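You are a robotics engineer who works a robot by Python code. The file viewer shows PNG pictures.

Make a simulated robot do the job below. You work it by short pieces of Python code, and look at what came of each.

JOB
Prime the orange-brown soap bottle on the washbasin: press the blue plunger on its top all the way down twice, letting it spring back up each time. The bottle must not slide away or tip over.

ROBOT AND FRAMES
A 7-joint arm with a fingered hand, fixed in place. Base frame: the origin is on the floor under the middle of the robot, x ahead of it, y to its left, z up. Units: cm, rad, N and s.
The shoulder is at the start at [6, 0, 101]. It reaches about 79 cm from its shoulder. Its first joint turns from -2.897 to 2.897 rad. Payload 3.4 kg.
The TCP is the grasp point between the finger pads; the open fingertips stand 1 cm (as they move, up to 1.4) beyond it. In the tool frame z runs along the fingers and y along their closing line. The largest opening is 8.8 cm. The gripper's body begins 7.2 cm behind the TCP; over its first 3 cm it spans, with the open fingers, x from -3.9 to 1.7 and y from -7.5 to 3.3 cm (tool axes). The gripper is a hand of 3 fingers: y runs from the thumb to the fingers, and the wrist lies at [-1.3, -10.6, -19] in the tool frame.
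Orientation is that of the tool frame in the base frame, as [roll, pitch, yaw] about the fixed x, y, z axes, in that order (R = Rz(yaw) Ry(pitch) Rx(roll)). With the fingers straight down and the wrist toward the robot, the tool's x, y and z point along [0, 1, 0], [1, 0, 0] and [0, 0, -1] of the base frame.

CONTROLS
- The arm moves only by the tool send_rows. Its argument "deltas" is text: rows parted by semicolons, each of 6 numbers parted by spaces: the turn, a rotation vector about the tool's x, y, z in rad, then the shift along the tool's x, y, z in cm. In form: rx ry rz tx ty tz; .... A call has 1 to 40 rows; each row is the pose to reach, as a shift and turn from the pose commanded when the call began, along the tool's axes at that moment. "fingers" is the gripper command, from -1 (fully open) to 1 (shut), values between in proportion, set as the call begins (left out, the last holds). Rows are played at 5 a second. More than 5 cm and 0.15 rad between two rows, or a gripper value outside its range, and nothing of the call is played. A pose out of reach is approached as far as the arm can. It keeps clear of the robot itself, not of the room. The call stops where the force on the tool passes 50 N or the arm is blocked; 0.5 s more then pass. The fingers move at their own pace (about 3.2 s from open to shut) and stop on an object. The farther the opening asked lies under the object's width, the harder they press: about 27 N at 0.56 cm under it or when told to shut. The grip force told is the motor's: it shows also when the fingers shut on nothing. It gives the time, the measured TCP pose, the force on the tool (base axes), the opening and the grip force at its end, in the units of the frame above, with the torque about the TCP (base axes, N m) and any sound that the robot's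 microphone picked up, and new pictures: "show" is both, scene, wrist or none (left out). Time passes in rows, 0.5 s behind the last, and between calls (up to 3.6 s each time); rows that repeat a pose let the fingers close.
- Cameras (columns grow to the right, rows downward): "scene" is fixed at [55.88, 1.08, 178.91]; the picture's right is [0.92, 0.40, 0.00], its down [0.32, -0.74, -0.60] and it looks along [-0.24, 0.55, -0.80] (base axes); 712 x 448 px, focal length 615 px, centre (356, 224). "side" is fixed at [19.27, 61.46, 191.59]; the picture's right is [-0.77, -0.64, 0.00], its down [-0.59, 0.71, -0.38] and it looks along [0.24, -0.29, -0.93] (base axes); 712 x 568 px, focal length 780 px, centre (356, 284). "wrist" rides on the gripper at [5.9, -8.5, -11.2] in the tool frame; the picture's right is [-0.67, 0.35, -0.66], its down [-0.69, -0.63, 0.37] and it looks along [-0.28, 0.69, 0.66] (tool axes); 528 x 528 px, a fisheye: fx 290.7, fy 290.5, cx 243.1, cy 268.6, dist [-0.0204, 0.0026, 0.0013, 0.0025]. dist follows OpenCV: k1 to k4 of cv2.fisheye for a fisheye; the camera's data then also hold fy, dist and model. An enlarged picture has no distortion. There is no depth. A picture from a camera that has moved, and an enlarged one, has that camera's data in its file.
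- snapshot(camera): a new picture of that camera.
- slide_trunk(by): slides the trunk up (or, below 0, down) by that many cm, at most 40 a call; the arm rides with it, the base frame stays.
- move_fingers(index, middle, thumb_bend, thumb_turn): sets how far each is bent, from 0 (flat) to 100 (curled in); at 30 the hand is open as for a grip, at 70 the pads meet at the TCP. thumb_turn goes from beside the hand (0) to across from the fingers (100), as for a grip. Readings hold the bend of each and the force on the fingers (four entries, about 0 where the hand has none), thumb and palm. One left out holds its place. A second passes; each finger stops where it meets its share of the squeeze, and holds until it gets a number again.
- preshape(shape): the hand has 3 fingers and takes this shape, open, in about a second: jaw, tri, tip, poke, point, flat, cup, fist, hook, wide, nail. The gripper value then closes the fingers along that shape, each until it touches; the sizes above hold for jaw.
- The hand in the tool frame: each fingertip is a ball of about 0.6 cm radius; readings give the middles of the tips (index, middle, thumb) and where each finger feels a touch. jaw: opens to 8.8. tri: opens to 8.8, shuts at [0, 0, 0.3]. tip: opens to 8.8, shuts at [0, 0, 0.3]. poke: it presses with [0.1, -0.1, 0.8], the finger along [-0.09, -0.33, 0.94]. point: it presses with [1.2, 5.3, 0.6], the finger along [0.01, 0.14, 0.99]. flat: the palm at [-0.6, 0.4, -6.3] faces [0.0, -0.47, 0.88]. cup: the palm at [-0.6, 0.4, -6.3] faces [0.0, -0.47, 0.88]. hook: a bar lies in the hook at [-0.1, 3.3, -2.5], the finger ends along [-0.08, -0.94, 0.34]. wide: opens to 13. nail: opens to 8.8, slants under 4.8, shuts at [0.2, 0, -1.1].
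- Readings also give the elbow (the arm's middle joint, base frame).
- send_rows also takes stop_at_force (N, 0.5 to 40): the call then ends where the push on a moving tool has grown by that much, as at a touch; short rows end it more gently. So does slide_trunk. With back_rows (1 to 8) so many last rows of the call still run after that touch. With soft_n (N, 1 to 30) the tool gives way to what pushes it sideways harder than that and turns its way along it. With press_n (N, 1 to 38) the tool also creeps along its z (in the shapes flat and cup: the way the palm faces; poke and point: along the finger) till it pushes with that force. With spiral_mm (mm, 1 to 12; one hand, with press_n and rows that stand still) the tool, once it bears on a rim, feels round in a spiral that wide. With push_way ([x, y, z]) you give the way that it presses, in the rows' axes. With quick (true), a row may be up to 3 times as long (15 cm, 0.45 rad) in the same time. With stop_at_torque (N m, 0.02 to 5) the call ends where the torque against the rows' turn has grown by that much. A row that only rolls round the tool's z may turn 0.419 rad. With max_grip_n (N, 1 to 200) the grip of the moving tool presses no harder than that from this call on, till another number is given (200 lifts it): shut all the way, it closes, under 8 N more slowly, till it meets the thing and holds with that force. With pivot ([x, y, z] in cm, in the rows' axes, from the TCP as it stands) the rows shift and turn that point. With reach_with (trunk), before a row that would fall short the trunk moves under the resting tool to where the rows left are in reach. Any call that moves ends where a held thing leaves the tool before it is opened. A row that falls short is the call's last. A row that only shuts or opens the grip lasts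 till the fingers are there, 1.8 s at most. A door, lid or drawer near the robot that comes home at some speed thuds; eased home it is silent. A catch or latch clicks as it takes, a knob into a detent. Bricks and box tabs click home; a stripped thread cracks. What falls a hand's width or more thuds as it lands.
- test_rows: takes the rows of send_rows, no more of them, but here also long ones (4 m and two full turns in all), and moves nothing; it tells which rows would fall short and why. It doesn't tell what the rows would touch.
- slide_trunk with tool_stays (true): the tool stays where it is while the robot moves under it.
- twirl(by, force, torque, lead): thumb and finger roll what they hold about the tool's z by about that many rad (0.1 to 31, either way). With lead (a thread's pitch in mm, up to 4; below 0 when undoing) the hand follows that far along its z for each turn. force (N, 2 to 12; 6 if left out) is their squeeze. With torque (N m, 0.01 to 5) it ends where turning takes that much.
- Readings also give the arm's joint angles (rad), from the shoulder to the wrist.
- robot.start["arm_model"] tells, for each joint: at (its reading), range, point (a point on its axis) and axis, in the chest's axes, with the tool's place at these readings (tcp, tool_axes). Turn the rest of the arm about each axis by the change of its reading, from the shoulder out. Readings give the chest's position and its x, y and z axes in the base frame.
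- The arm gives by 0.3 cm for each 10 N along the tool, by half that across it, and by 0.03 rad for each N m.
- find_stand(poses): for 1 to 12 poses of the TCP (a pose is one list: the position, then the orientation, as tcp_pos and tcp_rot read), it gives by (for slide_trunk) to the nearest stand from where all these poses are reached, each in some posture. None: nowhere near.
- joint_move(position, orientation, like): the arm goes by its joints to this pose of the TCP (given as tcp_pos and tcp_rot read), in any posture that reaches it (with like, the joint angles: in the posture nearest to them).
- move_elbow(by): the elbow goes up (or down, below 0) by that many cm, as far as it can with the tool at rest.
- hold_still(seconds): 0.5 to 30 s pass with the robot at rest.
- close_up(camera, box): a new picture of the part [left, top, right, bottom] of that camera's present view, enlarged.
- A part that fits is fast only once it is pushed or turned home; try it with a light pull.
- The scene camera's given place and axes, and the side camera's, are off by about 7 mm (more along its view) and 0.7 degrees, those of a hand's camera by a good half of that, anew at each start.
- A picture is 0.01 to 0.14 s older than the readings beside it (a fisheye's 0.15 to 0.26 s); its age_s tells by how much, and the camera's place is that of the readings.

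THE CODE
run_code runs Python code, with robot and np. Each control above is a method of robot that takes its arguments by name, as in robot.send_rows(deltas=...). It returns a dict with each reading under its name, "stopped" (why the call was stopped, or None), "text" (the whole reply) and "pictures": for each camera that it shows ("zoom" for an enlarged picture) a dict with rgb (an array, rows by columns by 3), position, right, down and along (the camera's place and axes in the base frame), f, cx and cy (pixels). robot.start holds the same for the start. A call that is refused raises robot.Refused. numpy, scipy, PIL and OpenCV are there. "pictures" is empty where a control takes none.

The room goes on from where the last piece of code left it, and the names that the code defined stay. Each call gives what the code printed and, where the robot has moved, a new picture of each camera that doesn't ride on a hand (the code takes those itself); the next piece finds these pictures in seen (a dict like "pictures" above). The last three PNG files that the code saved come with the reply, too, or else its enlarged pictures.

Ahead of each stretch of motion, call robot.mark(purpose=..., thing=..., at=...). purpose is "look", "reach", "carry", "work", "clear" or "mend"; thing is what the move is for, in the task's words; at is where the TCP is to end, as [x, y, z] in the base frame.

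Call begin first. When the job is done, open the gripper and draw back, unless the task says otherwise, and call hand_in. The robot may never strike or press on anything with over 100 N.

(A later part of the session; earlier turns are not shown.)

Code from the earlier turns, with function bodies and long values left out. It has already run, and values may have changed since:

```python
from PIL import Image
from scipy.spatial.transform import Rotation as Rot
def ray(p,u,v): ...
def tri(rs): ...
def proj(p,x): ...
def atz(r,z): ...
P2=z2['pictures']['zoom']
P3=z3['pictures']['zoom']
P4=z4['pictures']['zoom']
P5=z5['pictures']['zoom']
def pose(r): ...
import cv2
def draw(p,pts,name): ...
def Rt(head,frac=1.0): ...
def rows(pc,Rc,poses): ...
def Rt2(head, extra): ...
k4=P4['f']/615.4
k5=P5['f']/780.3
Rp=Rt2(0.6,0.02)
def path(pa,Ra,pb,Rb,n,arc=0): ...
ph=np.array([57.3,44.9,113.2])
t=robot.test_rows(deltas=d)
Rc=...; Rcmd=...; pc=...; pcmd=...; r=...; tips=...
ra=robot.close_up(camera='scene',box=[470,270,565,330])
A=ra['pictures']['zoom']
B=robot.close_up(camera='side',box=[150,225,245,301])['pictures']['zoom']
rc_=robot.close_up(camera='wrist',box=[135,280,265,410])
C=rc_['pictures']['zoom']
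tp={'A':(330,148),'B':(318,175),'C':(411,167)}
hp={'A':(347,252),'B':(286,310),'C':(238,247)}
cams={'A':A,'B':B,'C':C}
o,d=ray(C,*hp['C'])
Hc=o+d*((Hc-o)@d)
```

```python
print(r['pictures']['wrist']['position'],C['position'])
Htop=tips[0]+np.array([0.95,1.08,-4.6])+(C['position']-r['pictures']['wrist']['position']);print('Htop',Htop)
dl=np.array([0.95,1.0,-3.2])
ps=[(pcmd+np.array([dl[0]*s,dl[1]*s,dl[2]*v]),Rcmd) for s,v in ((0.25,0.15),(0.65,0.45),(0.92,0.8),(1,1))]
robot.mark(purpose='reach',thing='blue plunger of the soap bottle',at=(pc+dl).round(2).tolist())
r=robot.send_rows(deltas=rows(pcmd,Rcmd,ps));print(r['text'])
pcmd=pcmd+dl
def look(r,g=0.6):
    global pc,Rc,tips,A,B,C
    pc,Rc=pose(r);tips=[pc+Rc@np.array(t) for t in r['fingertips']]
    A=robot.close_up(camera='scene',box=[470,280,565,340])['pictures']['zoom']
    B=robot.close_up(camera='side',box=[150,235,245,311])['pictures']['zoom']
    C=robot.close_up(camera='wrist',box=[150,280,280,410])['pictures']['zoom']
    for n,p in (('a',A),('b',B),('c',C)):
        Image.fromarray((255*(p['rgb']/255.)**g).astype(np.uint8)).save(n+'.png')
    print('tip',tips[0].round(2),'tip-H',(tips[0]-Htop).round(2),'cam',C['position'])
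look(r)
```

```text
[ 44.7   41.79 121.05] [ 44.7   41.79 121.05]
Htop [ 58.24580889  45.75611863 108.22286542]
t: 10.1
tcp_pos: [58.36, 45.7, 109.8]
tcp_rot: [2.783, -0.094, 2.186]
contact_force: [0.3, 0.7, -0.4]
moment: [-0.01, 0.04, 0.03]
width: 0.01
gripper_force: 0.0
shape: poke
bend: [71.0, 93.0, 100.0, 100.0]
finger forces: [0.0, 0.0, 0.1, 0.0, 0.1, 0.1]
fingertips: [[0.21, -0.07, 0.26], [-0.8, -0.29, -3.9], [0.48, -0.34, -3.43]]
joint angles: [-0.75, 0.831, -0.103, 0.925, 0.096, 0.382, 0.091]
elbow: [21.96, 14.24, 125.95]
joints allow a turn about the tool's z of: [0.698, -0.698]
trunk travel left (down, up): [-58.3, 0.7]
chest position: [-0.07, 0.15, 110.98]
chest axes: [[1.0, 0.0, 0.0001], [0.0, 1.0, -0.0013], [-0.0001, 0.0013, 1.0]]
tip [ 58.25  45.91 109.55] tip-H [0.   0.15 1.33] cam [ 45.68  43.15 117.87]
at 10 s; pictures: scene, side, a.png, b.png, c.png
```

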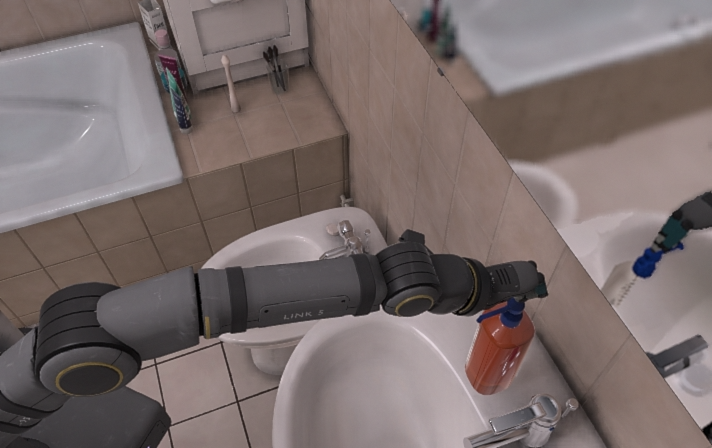

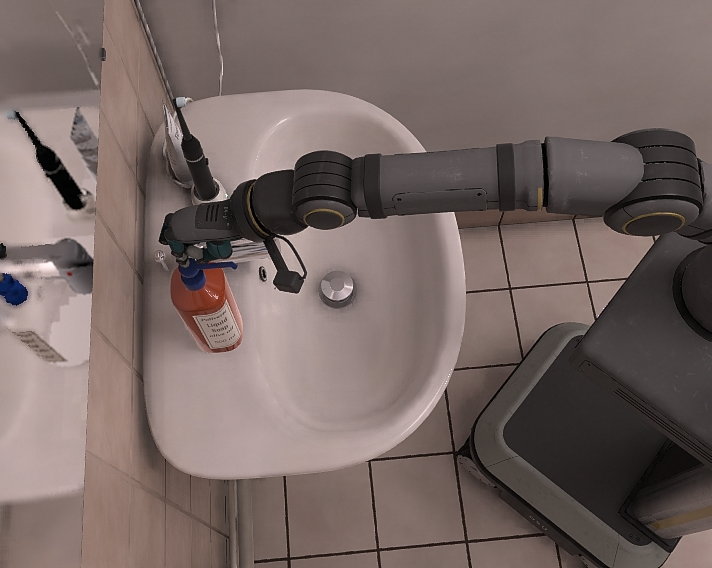

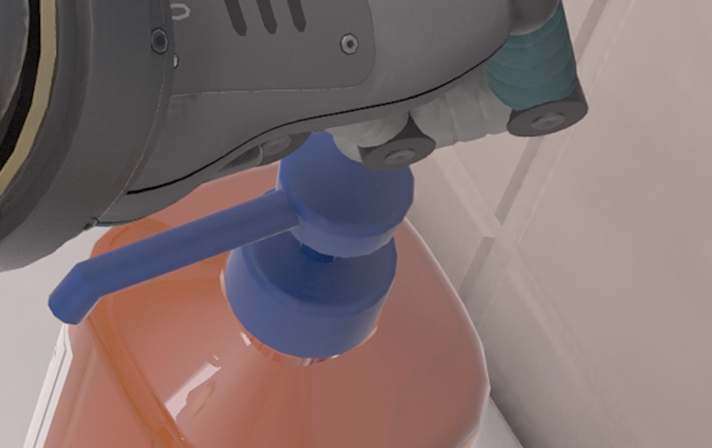

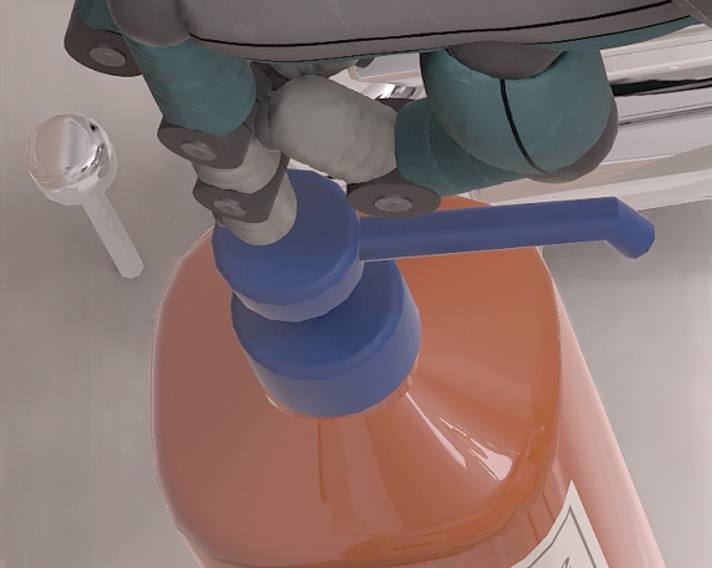

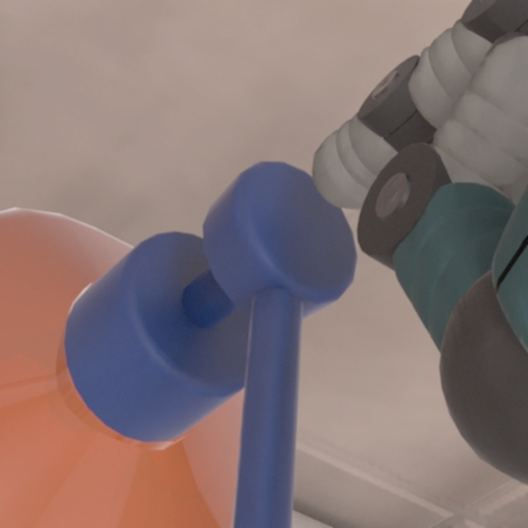

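```python
tp={'A':(365,130),'B':(259,208),'C':(349,171)}
hp={'A':(347,177),'B':(286,235),'C':(302,227)}
cams={'A':A,'B':B,'C':C}
H2=tri([ray(cams[k],*(np.array(hp[k])-np.array(tp[k])+proj(cams[k],tips[0]))) for k in 'ABC'])
off=H2[0]-tips[0];print(H2,off)
A0,B0,C0=A,B,C
assert np.linalg.norm(off[:2])<0.45
lat=np.array([off[0],off[1],0])*0.8
ps=[(pcmd+lat*min(1,i/2)-[0,0,0.22*i],Rcmd) for i in range(1,13)]
phov=pcmd+lat
robot.mark(purpose='work',thing='blue plunger of the soap bottle',at=(pc+lat-[0,0,2.3]).round(2).tolist())
r=robot.send_rows(deltas=rows(pcmd,Rcmd,ps),stop_at_force=25);print(r['text'])
pcmd=ps[-1][0]
look(r)
```

```text
(array([ 58.24,  45.71, 108.27]), [0.02, 0.03, 0.03]) [-0.00580889 -0.19611863 -1.28286542]
t: 12.8
tcp_pos: [58.08, 45.43, 107.78]
tcp_rot: [2.775, -0.096, 2.189]
contact_force: [-2.1, -0.6, 10.1]
moment: [0.04, -0.03, -0.02]
width: 0.01
gripper_force: 0.1
shape: poke
bend: [71.0, 93.0, 100.0, 100.0]
finger forces: [9.7, 0.1, 0.1, 0.0, 0.1, 0.0]
fingertips: [[0.19, 0.08, 0.31], [-0.8, -0.29, -3.9], [0.48, -0.34, -3.43]]
touch: [[0.09, 0.38, 0.81], -, -]
joint angles: [-0.744, 0.827, -0.091, 0.998, 0.099, 0.304, 0.079]
elbow: [21.96, 14.19, 126.46]
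joints allow a turn about the tool's z of: [0.698, -0.698]
trunk travel left (down, up): [-58.3, 0.7]
chest position: [-0.07, 0.15, 110.89]
chest axes: [[1.0, 0.0, 0.0012], [0.0, 1.0, -0.0006], [-0.0012, 0.0006, 1.0]]
tip [ 58.11  45.71 107.54] tip-H [-0.14 -0.04 -0.68] cam [ 45.34  42.71 115.99]
at 14 s; pictures: scene, side, a.png, b.png, c.png
```

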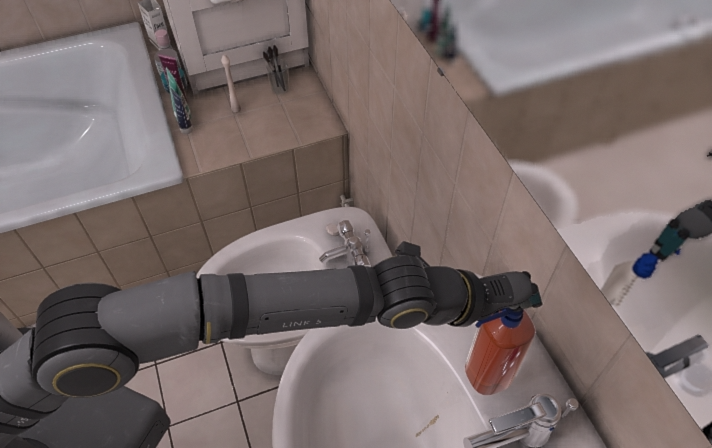

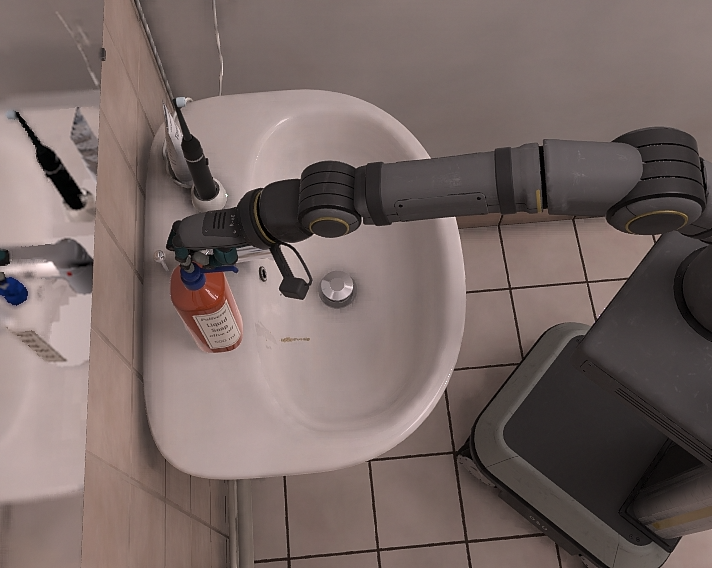

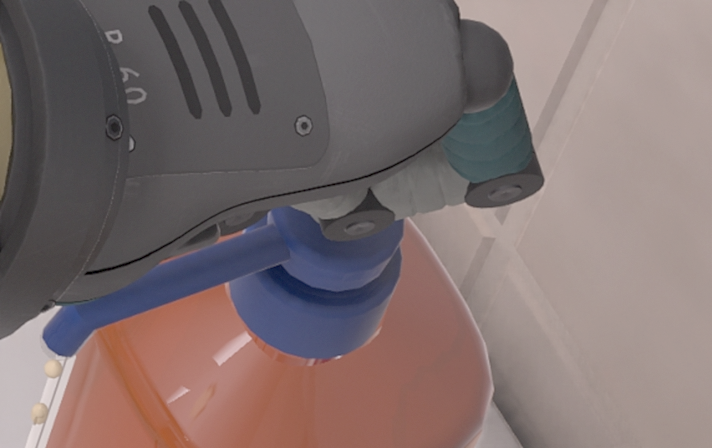

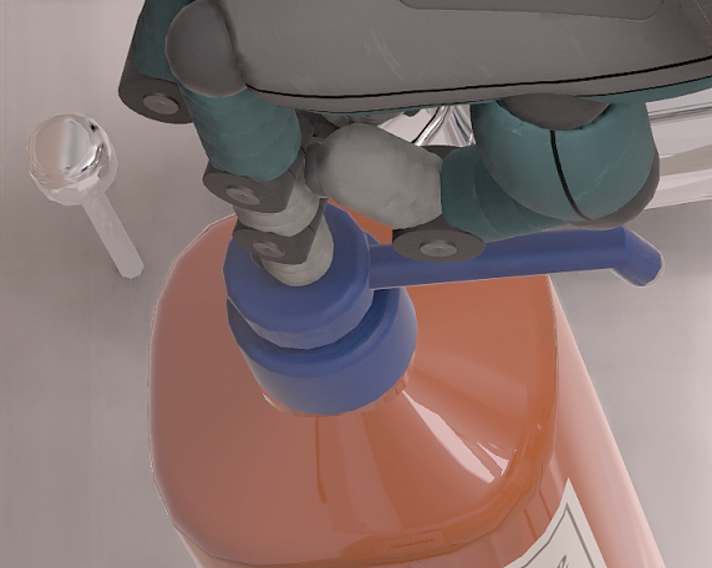

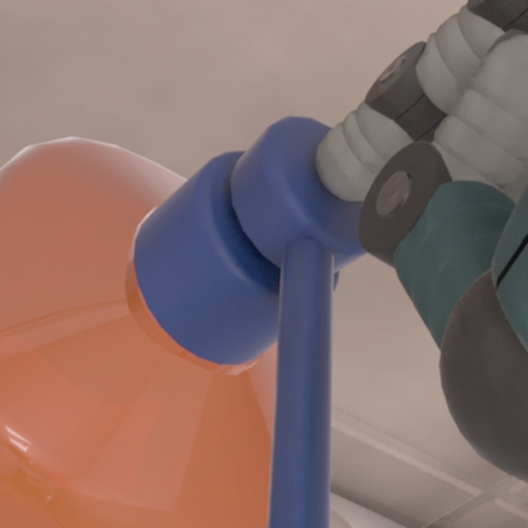

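```python
A1,B1,C1=A,B,C
back=-np.array([np.cos(0.6),np.sin(0.6),0])
ps=[(pcmd+back*0.015*i-[0,0,0.15*i],Rcmd) for i in range(1,4)]
robot.mark(purpose='work',thing='blue plunger of the soap bottle',at=(pc-[0,0,0.25]).round(2).tolist())
r=robot.send_rows(deltas=rows(pcmd,Rcmd,ps),stop_at_force=12);print(r['text'])
pcmd=ps[-1][0]
look(r)
def spout(p):
    im=p['rgb'].astype(float);m=(im[...,2]>im[...,0]*1.4)&(im[...,2]>25)
    ys,xs=np.nonzero(m[:, 560:]);xm=xs.max();s=xs>xm-35
    return round(xs[s].mean()+560,1),round(ys[s].mean(),1)
print(spout(B0),spout(B1),spout(B),'px per cm down',proj(B,Htop+[-3.8,-3.7,-2])-proj(B,Htop+[-3.8,-3.7,-1]))
```

```text
t: 15.9
tcp_pos: [58.21, 45.53, 107.82]
tcp_rot: [2.771, -0.096, 2.187]
contact_force: [-0.9, 0.3, 14.0]
moment: [0.04, -0.03, 0.03]
width: 0.01
gripper_force: 0.0
shape: poke
bend: [71.0, 93.0, 100.0, 100.0]
finger forces: [14.2, 0.1, 0.1, 0.0, 0.0, 0.0]
fingertips: [[0.19, -0.08, 0.27], [-0.8, -0.29, -3.9], [0.48, -0.34, -3.43]]
touch: [[0.02, 0.14, 0.68], -, -]
joint angles: [-0.745, 0.831, -0.091, 0.998, 0.098, 0.297, 0.08]
elbow: [22.11, 14.35, 126.11]
joints allow a turn about the tool's z of: [0.698, -0.698]
trunk travel left (down, up): [-58.3, 0.7]
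chest position: [-0.09, 0.13, 110.9]
chest axes: [[1.0, 0.0, 0.0014], [0.0, 1.0, -0.0004], [-0.0014, 0.0004, 1.0]]
tip [ 58.1   45.72 107.56] tip-H [-0.14 -0.04 -0.66] cam [ 45.29  42.72 115.78]
(np.float64(690.3), np.float64(22.6)) (np.float64(690.8), np.float64(85.2)) (np.float64(692.7), np.float64(87.6)) px per cm down [ 9.23928784 25.36487082]
at 18 s; pictures: scene, side, a.png, b.png, c.png
```

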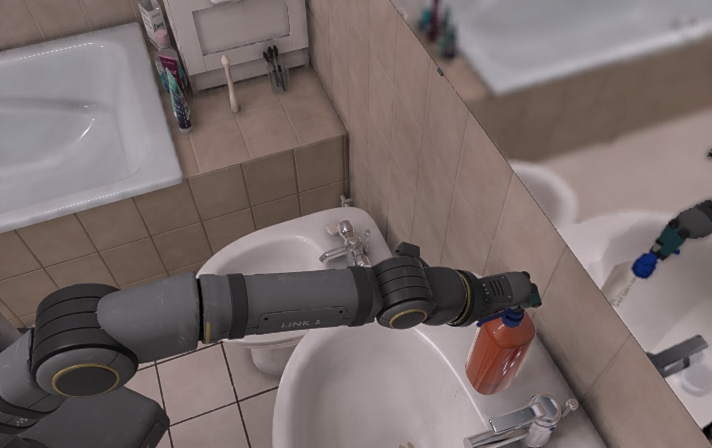

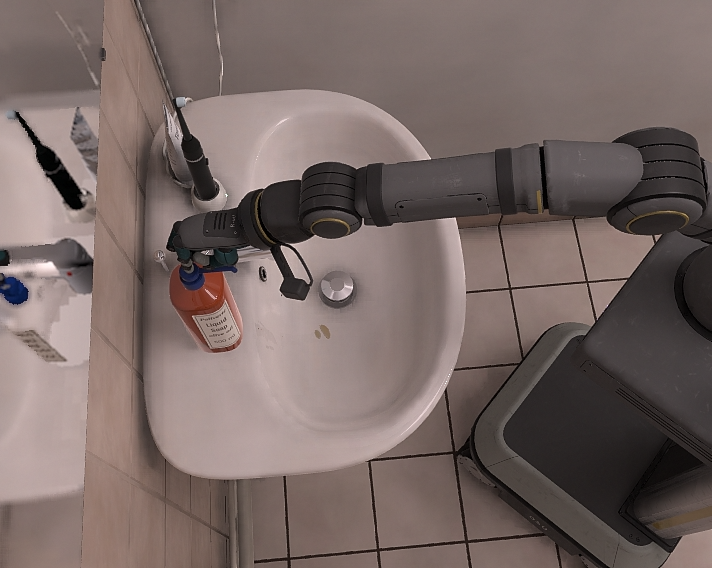

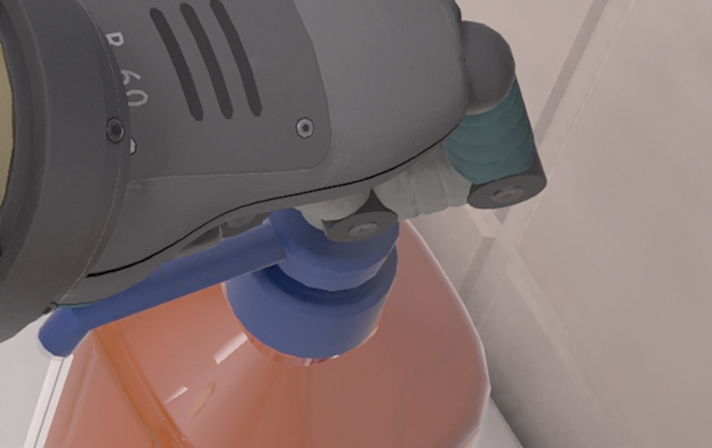

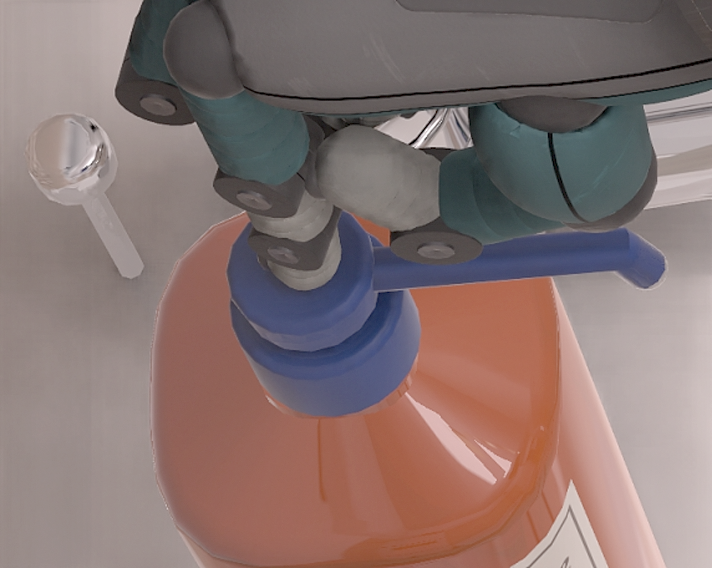

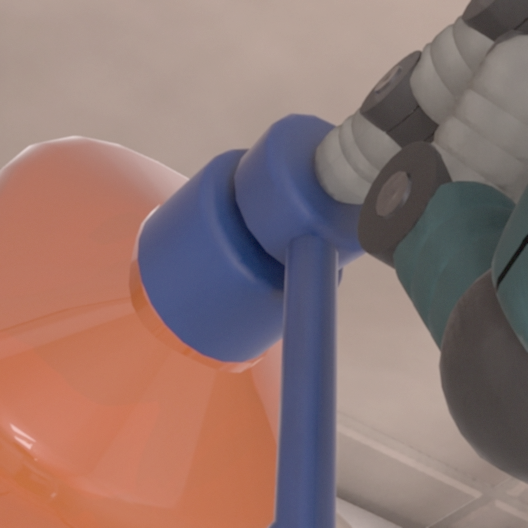

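```python
def blue(p):
    im=p['rgb'].astype(np.float32)+3
    return cv2.GaussianBlur((im[...,2]/(im.sum(-1))).astype(np.float32),(0,0),1.0)
def gray(p): return cv2.GaussianBlur(p['rgb'][...,2].astype(np.float32),(0,0),1.0)
def shift(pa,pb,box,f=blue,m=45):
    a=f(pa);b=f(pb);x0,y0,x1,y1=box
    X0=max(0,x0-m);Y0=max(0,y0-m)
    res=cv2.matchTemplate(b[Y0:y1+m,X0:x1+m],a[y0:y1,x0:x1],cv2.TM_CCOEFF_NORMED)
    up=cv2.resize(res,None,fx=10,fy=10,interpolation=cv2.INTER_LANCZOS4)
    _,v,_,l=cv2.minMaxLoc(up)
    return round((l[0]+.5)/10-.5+X0-x0,1),round((l[1]+.5)/10-.5+Y0-y0,1),round(v,3)
B2,A2,C2=B,A,C
for n,(Aa,Bb) in (('10N',(A1,B1)),('14N',(A2,B2))):
    print(n,'side spout',shift(B0,Bb,(590,215,662,266)),'collar',shift(B0,Bb,(250,375,425,425)),'head rim',shift(B0,Bb,(250,280,345,328),gray))
print('head px/cm',proj(B,Htop-[0,0,2])-proj(B,Htop-[0,0,1]))
Z=robot.close_up(camera='wrist',box=[175,300,250,375])['pictures']['zoom']
Image.fromarray((255*np.clip(Z['rgb']/150.,0,1)**0.7).astype(np.uint8)).rotate(-55,resample=Image.BICUBIC).rotate(110,resample=Image.BICUBIC).save('c.png')
Z2=robot.close_up(camera='wrist',box=[160,160,260,260])['pictures']['zoom']
Image.fromarray(Z2['rgb']).save('m.png')
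```

```text
10N side spout (5.9, 28.1, 0.984) collar (-3.8, -2.4, 0.999) head rim (10.9, 26.9, 0.899)
14N side spout (9.5, 30.4, 0.977) collar (-0.4, -0.4, 0.999) head rim (14.4, 28.9, 0.9)
head px/cm [12.60160382 25.1632547 ]
at 18 s; pictures: c.png, m.png
```

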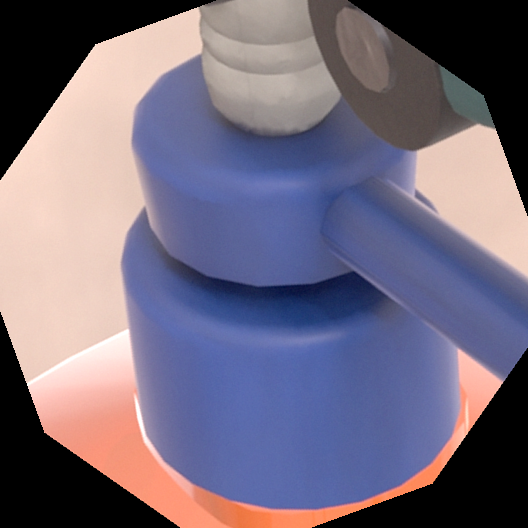

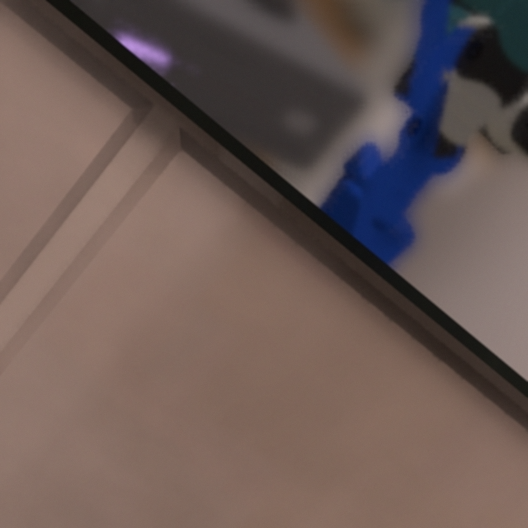

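```python
pbot=pcmd.copy()
ps=[(pcmd+[0,0,dz],Rcmd) for dz in (0.4,1.0,1.6,2.2,2.7,2.9)]
robot.mark(purpose='work',thing='blue plunger of the soap bottle',at=[58.3,45.5,109.6])
r=robot.send_rows(deltas=rows(pcmd,Rcmd,ps));print(r['text'])
pcmd=ps[-1][0]
look(r)
print('side spout',shift(B0,B,(590,215,662,266)),'collar',shift(B0,B,(250,375,425,425)))
```

```text
t: 19.3
tcp_pos: [58.11, 45.48, 109.66]
tcp_rot: [2.786, -0.093, 2.185]
contact_force: [-0.5, -0.8, -0.1]
moment: [0.0, 0.04, 0.02]
width: 0.01
gripper_force: 0.0
shape: poke
bend: [71.0, 93.0, 100.0, 100.0]
finger forces: [0.0, 0.1, 0.0, 0.1, 0.0, 0.0]
fingertips: [[0.19, -0.08, 0.27], [-0.8, -0.29, -3.9], [0.48, -0.34, -3.43]]
joint angles: [-0.747, 0.817, -0.098, 0.951, 0.094, 0.37, 0.089]
elbow: [21.96, 14.49, 126.4]
joints allow a turn about the tool's z of: [0.698, -0.698]
trunk travel left (down, up): [-58.3, 0.7]
chest position: [0.14, 0.16, 110.99]
chest axes: [[1.0, 0.0, 0.0001], [0.0, 1.0, -0.0012], [-0.0001, 0.0012, 1.0]]
tip [ 58.    45.67 109.4 ] tip-H [-0.24 -0.09  1.18] cam [ 45.51  42.9  117.76]
side spout (-1.0, 0.2, 0.979) collar (-0.2, -0.2, 1.0)
at 19 s; pictures: scene, side, a.png, b.png, c.png
```

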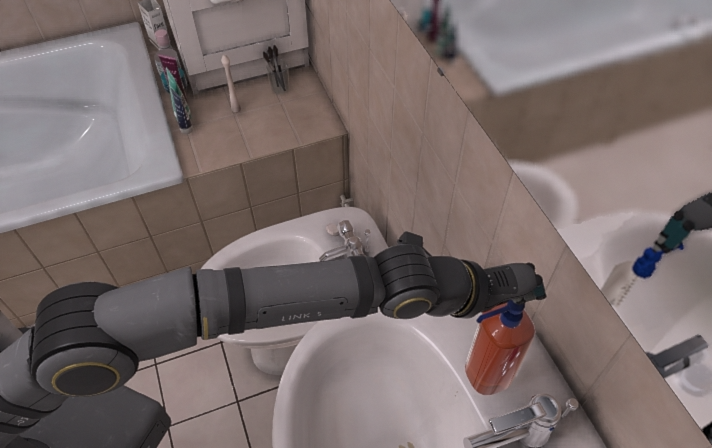

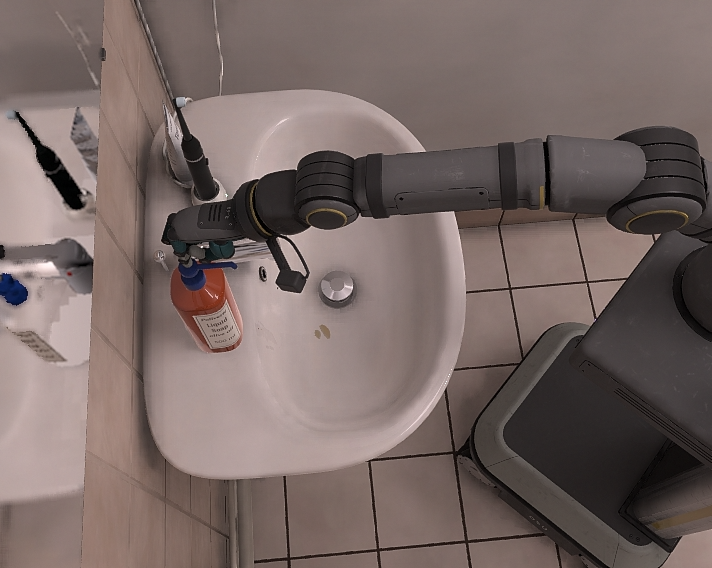

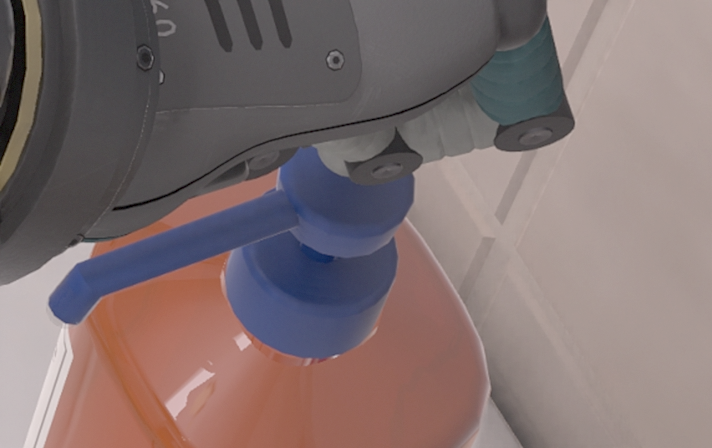

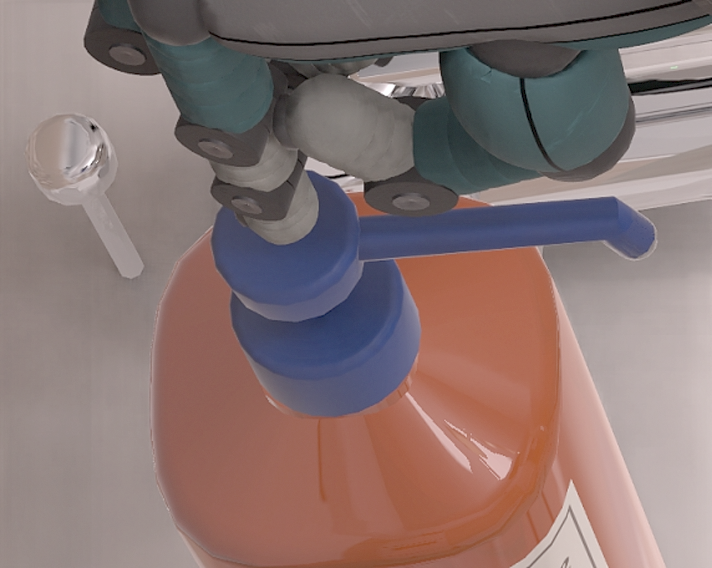

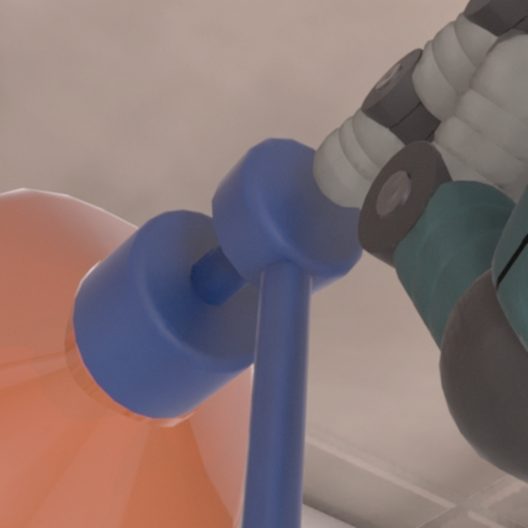

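```python
ps=[(pcmd+(pbot-pcmd)*i/13,Rcmd) for i in range(1,14)]
robot.mark(purpose='work',thing='blue plunger of the soap bottle',at=[58.2,45.5,107.8])
r=robot.send_rows(deltas=rows(pcmd,Rcmd,ps),stop_at_force=25);print(r['text'])
pcmd=ps[-1][0]
look(r)
print('side spout',shift(B0,B,(590,215,662,266)),'collar',shift(B0,B,(250,375,425,425)),'head rim',shift(B0,B,(250,280,345,328),gray))
```

```text
t: 22.5
tcp_pos: [58.13, 45.46, 107.91]
tcp_rot: [2.772, -0.095, 2.188]
contact_force: [-2.4, -0.1, 15.1]
moment: [0.06, -0.06, -0.01]
width: 0.01
gripper_force: 0.2
shape: poke
bend: [70.0, 93.0, 100.0, 100.0]
finger forces: [15.0, 0.1, 0.0, 0.1, 0.0, 0.0]
fingertips: [[0.26, 0.09, 0.34], [-0.8, -0.29, -3.9], [0.48, -0.34, -3.43]]
touch: [[0.0, 0.29, 0.83], -, -]
joint angles: [-0.744, 0.829, -0.087, 1.004, 0.096, 0.291, 0.08]
elbow: [21.93, 14.18, 125.99]
joints allow a turn about the tool's z of: [0.873, -0.698]
trunk travel left (down, up): [-58.3, 0.7]
chest position: [-0.24, 0.15, 111.0]
chest axes: [[1.0, 0.0, 0.0018], [0.0, 1.0, -0.0002], [-0.0018, 0.0002, 1.0]]
tip [ 58.13  45.81 107.65] tip-H [-0.11  0.06 -0.57] cam [ 45.36  42.66 115.73]
side spout (6.2, 27.8, 0.945) collar (-3.4, -2.9, 0.999) head rim (11.2, 26.2, 0.885)
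at 24 s; pictures: scene, side, a.png, b.png, c.png
```

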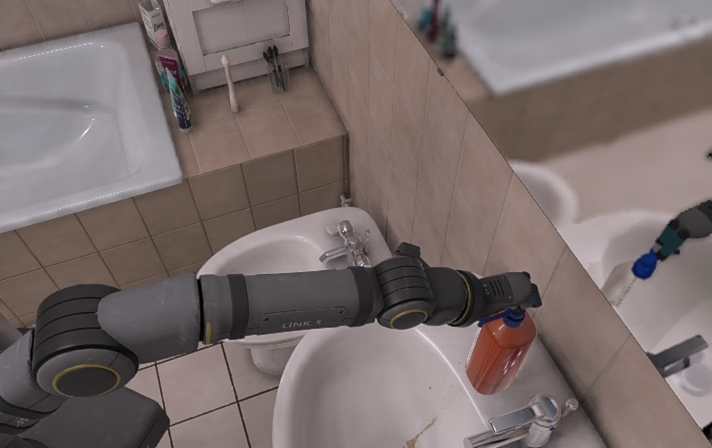

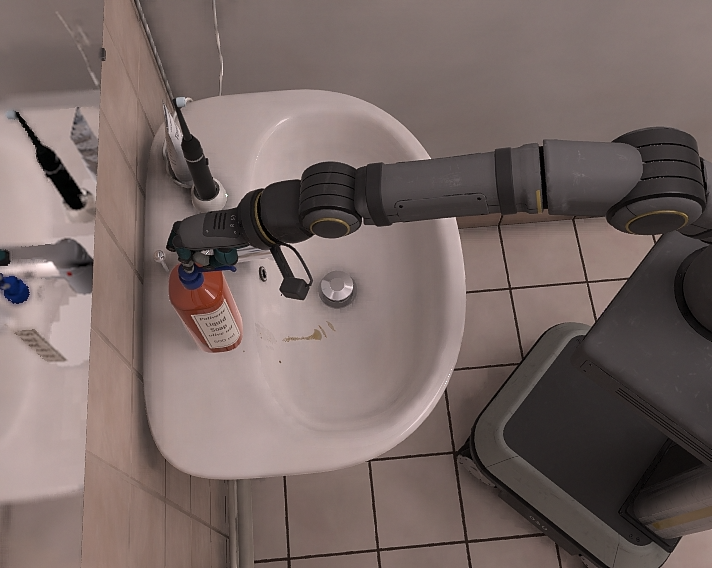

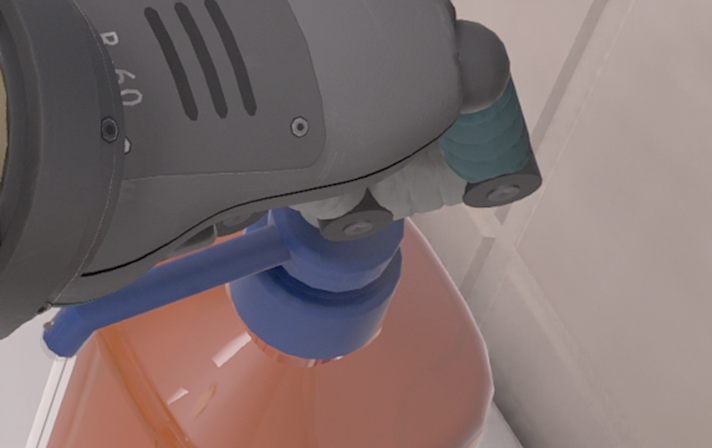

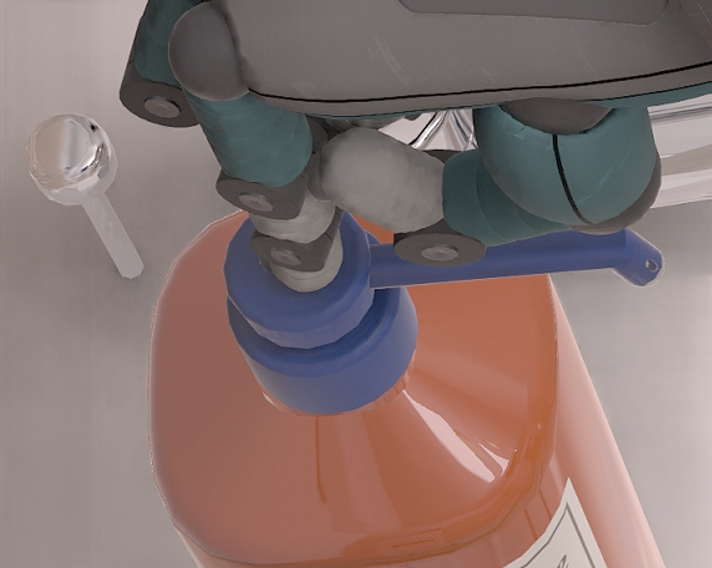

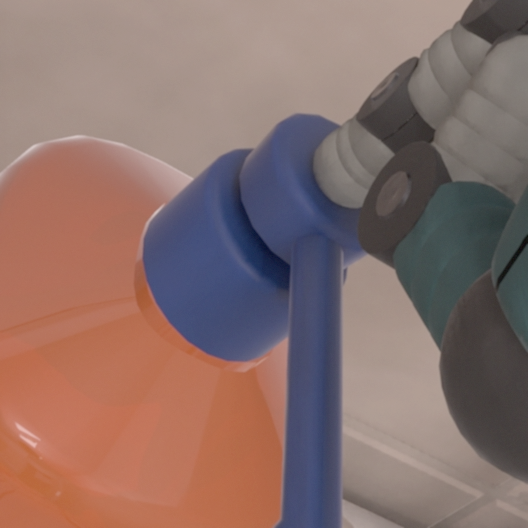

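```python
prof=[(0,0.4),(0,1.0),(0,1.7),(0,2.5),(0,3.6),(0.6,5.2),(2.2,7.2),(4.8,9.3),(8.2,11.2),(12,12.7),(15.6,13.7),(18.6,14.4),(20.8,14.8),(22,15)]
ps=[(pcmd+back*b+[0,0,z],Rcmd) for b,z in prof]
d=rows(pcmd,Rcmd,ps)
t=robot.test_rows(deltas=d);print(t['text'])
assert 'every row' in t['text']
robot.mark(purpose='clear',thing='blue plunger of the soap bottle',at=ps[-1][0].round(1).tolist())
r=robot.send_rows(deltas=d);print(r['stopped'],r['tcp_pos'])
pcmd=ps[-1][0]
assert r['stopped'] is None
r=robot.preshape(shape='jaw');print(r['text'])
B=robot.close_up(camera='side',box=[150,235,245,311])['pictures']['zoom']
print('side spout',shift(B0,B,(590,215,662,266)),'collar',shift(B0,B,(250,375,425,425)))
E1=robot.close_up(camera='scene',box=[440,280,570,410])['pictures']['zoom']
E2=robot.close_up(camera='side',box=[145,240,275,370])['pictures']['zoom']
print('base',shift(P2,E2,(300,400,510,505),gray),'head',shift(P2,E2,(205,65,350,230)))
Image.fromarray(E1['rgb']).save('e1.png');Image.fromarray(E2['rgb']).save('e2.png')
```

```text
every row is in reach
fingertips at the last pose, as now bent (base frame): [[40.3, 33.3, 121.6], [39.4, 31.2, 125.3], [38.8, 32.3, 125.0]]
None [40.05, 32.95, 121.92]
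t: 30.4
tcp_pos: [40.03, 32.97, 121.93]
tcp_rot: [2.782, -0.093, 2.185]
contact_force: [-0.1, 0.1, -0.2]
moment: [0.02, 0.0, 0.0]
width: 7.99
gripper_force: 0.1
shape: jaw
bend: [31.0, 34.0, 36.0, 98.0]
finger forces: [0.0, 0.1, 0.0, 0.1, 0.0, 0.0]
fingertips: [[0.44, 4.76, 0.27], [-0.91, 4.6, 0.43], [-0.01, -4.7, 0.22]]
joint angles: [-0.934, -0.154, -0.15, 1.876, -0.255, 0.424, 0.384]
elbow: [6.29, -1.09, 137.1]
trunk travel left (down, up): [-58.3, 0.7]
chest position: [-0.06, -0.16, 111.01]
chest axes: [[1.0, 0.0, 0.0006], [0.0, 1.0, -0.0008], [-0.0006, 0.0008, 1.0]]
side spout (-2.1, 0.2, 0.982) collar (-1.2, -0.6, 0.996)
base (-0.9, -0.2, 0.989) head (-0.8, -0.2, 1.0)
at 31 s; pictures: scene, side, e1.png, e2.png
```

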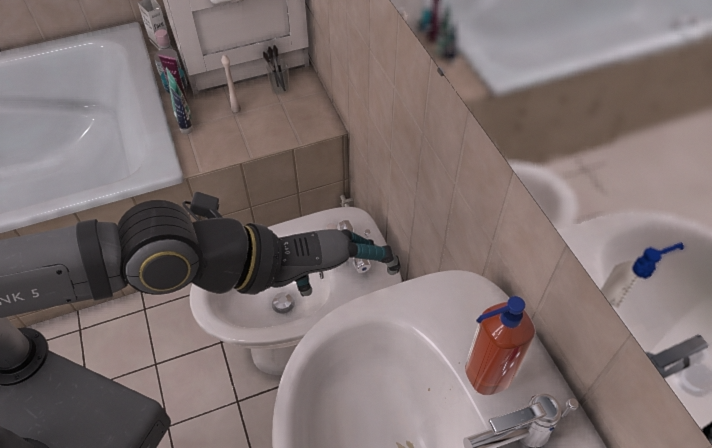

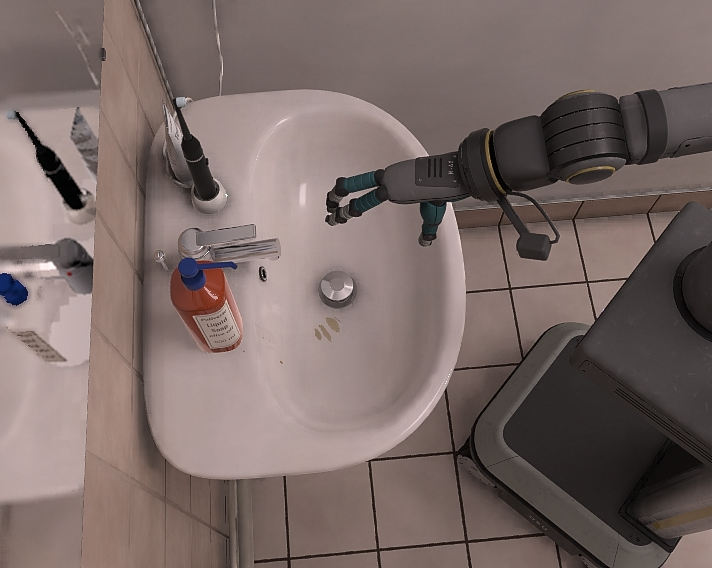

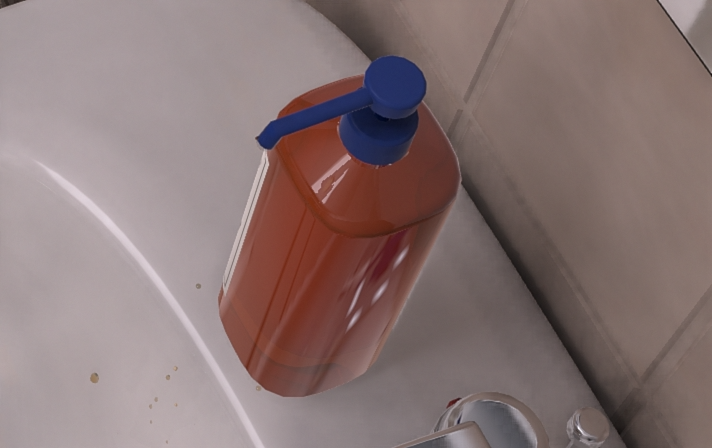

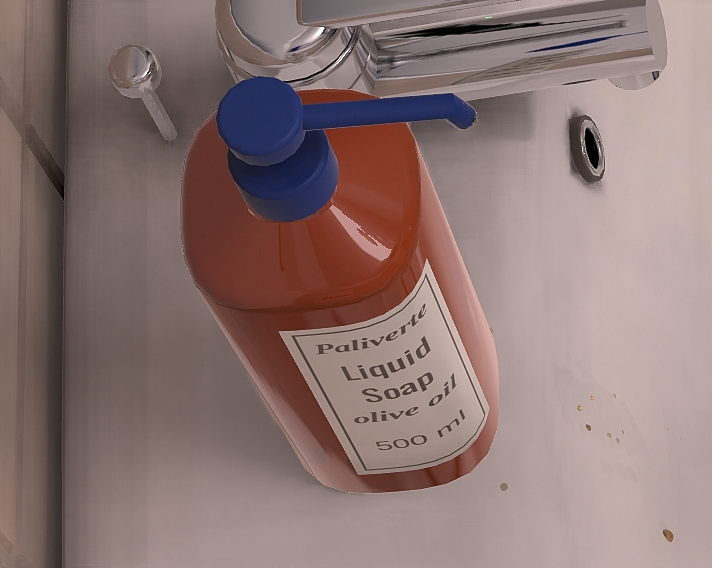

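Request:
hand_in()

```text
Handed in.
```

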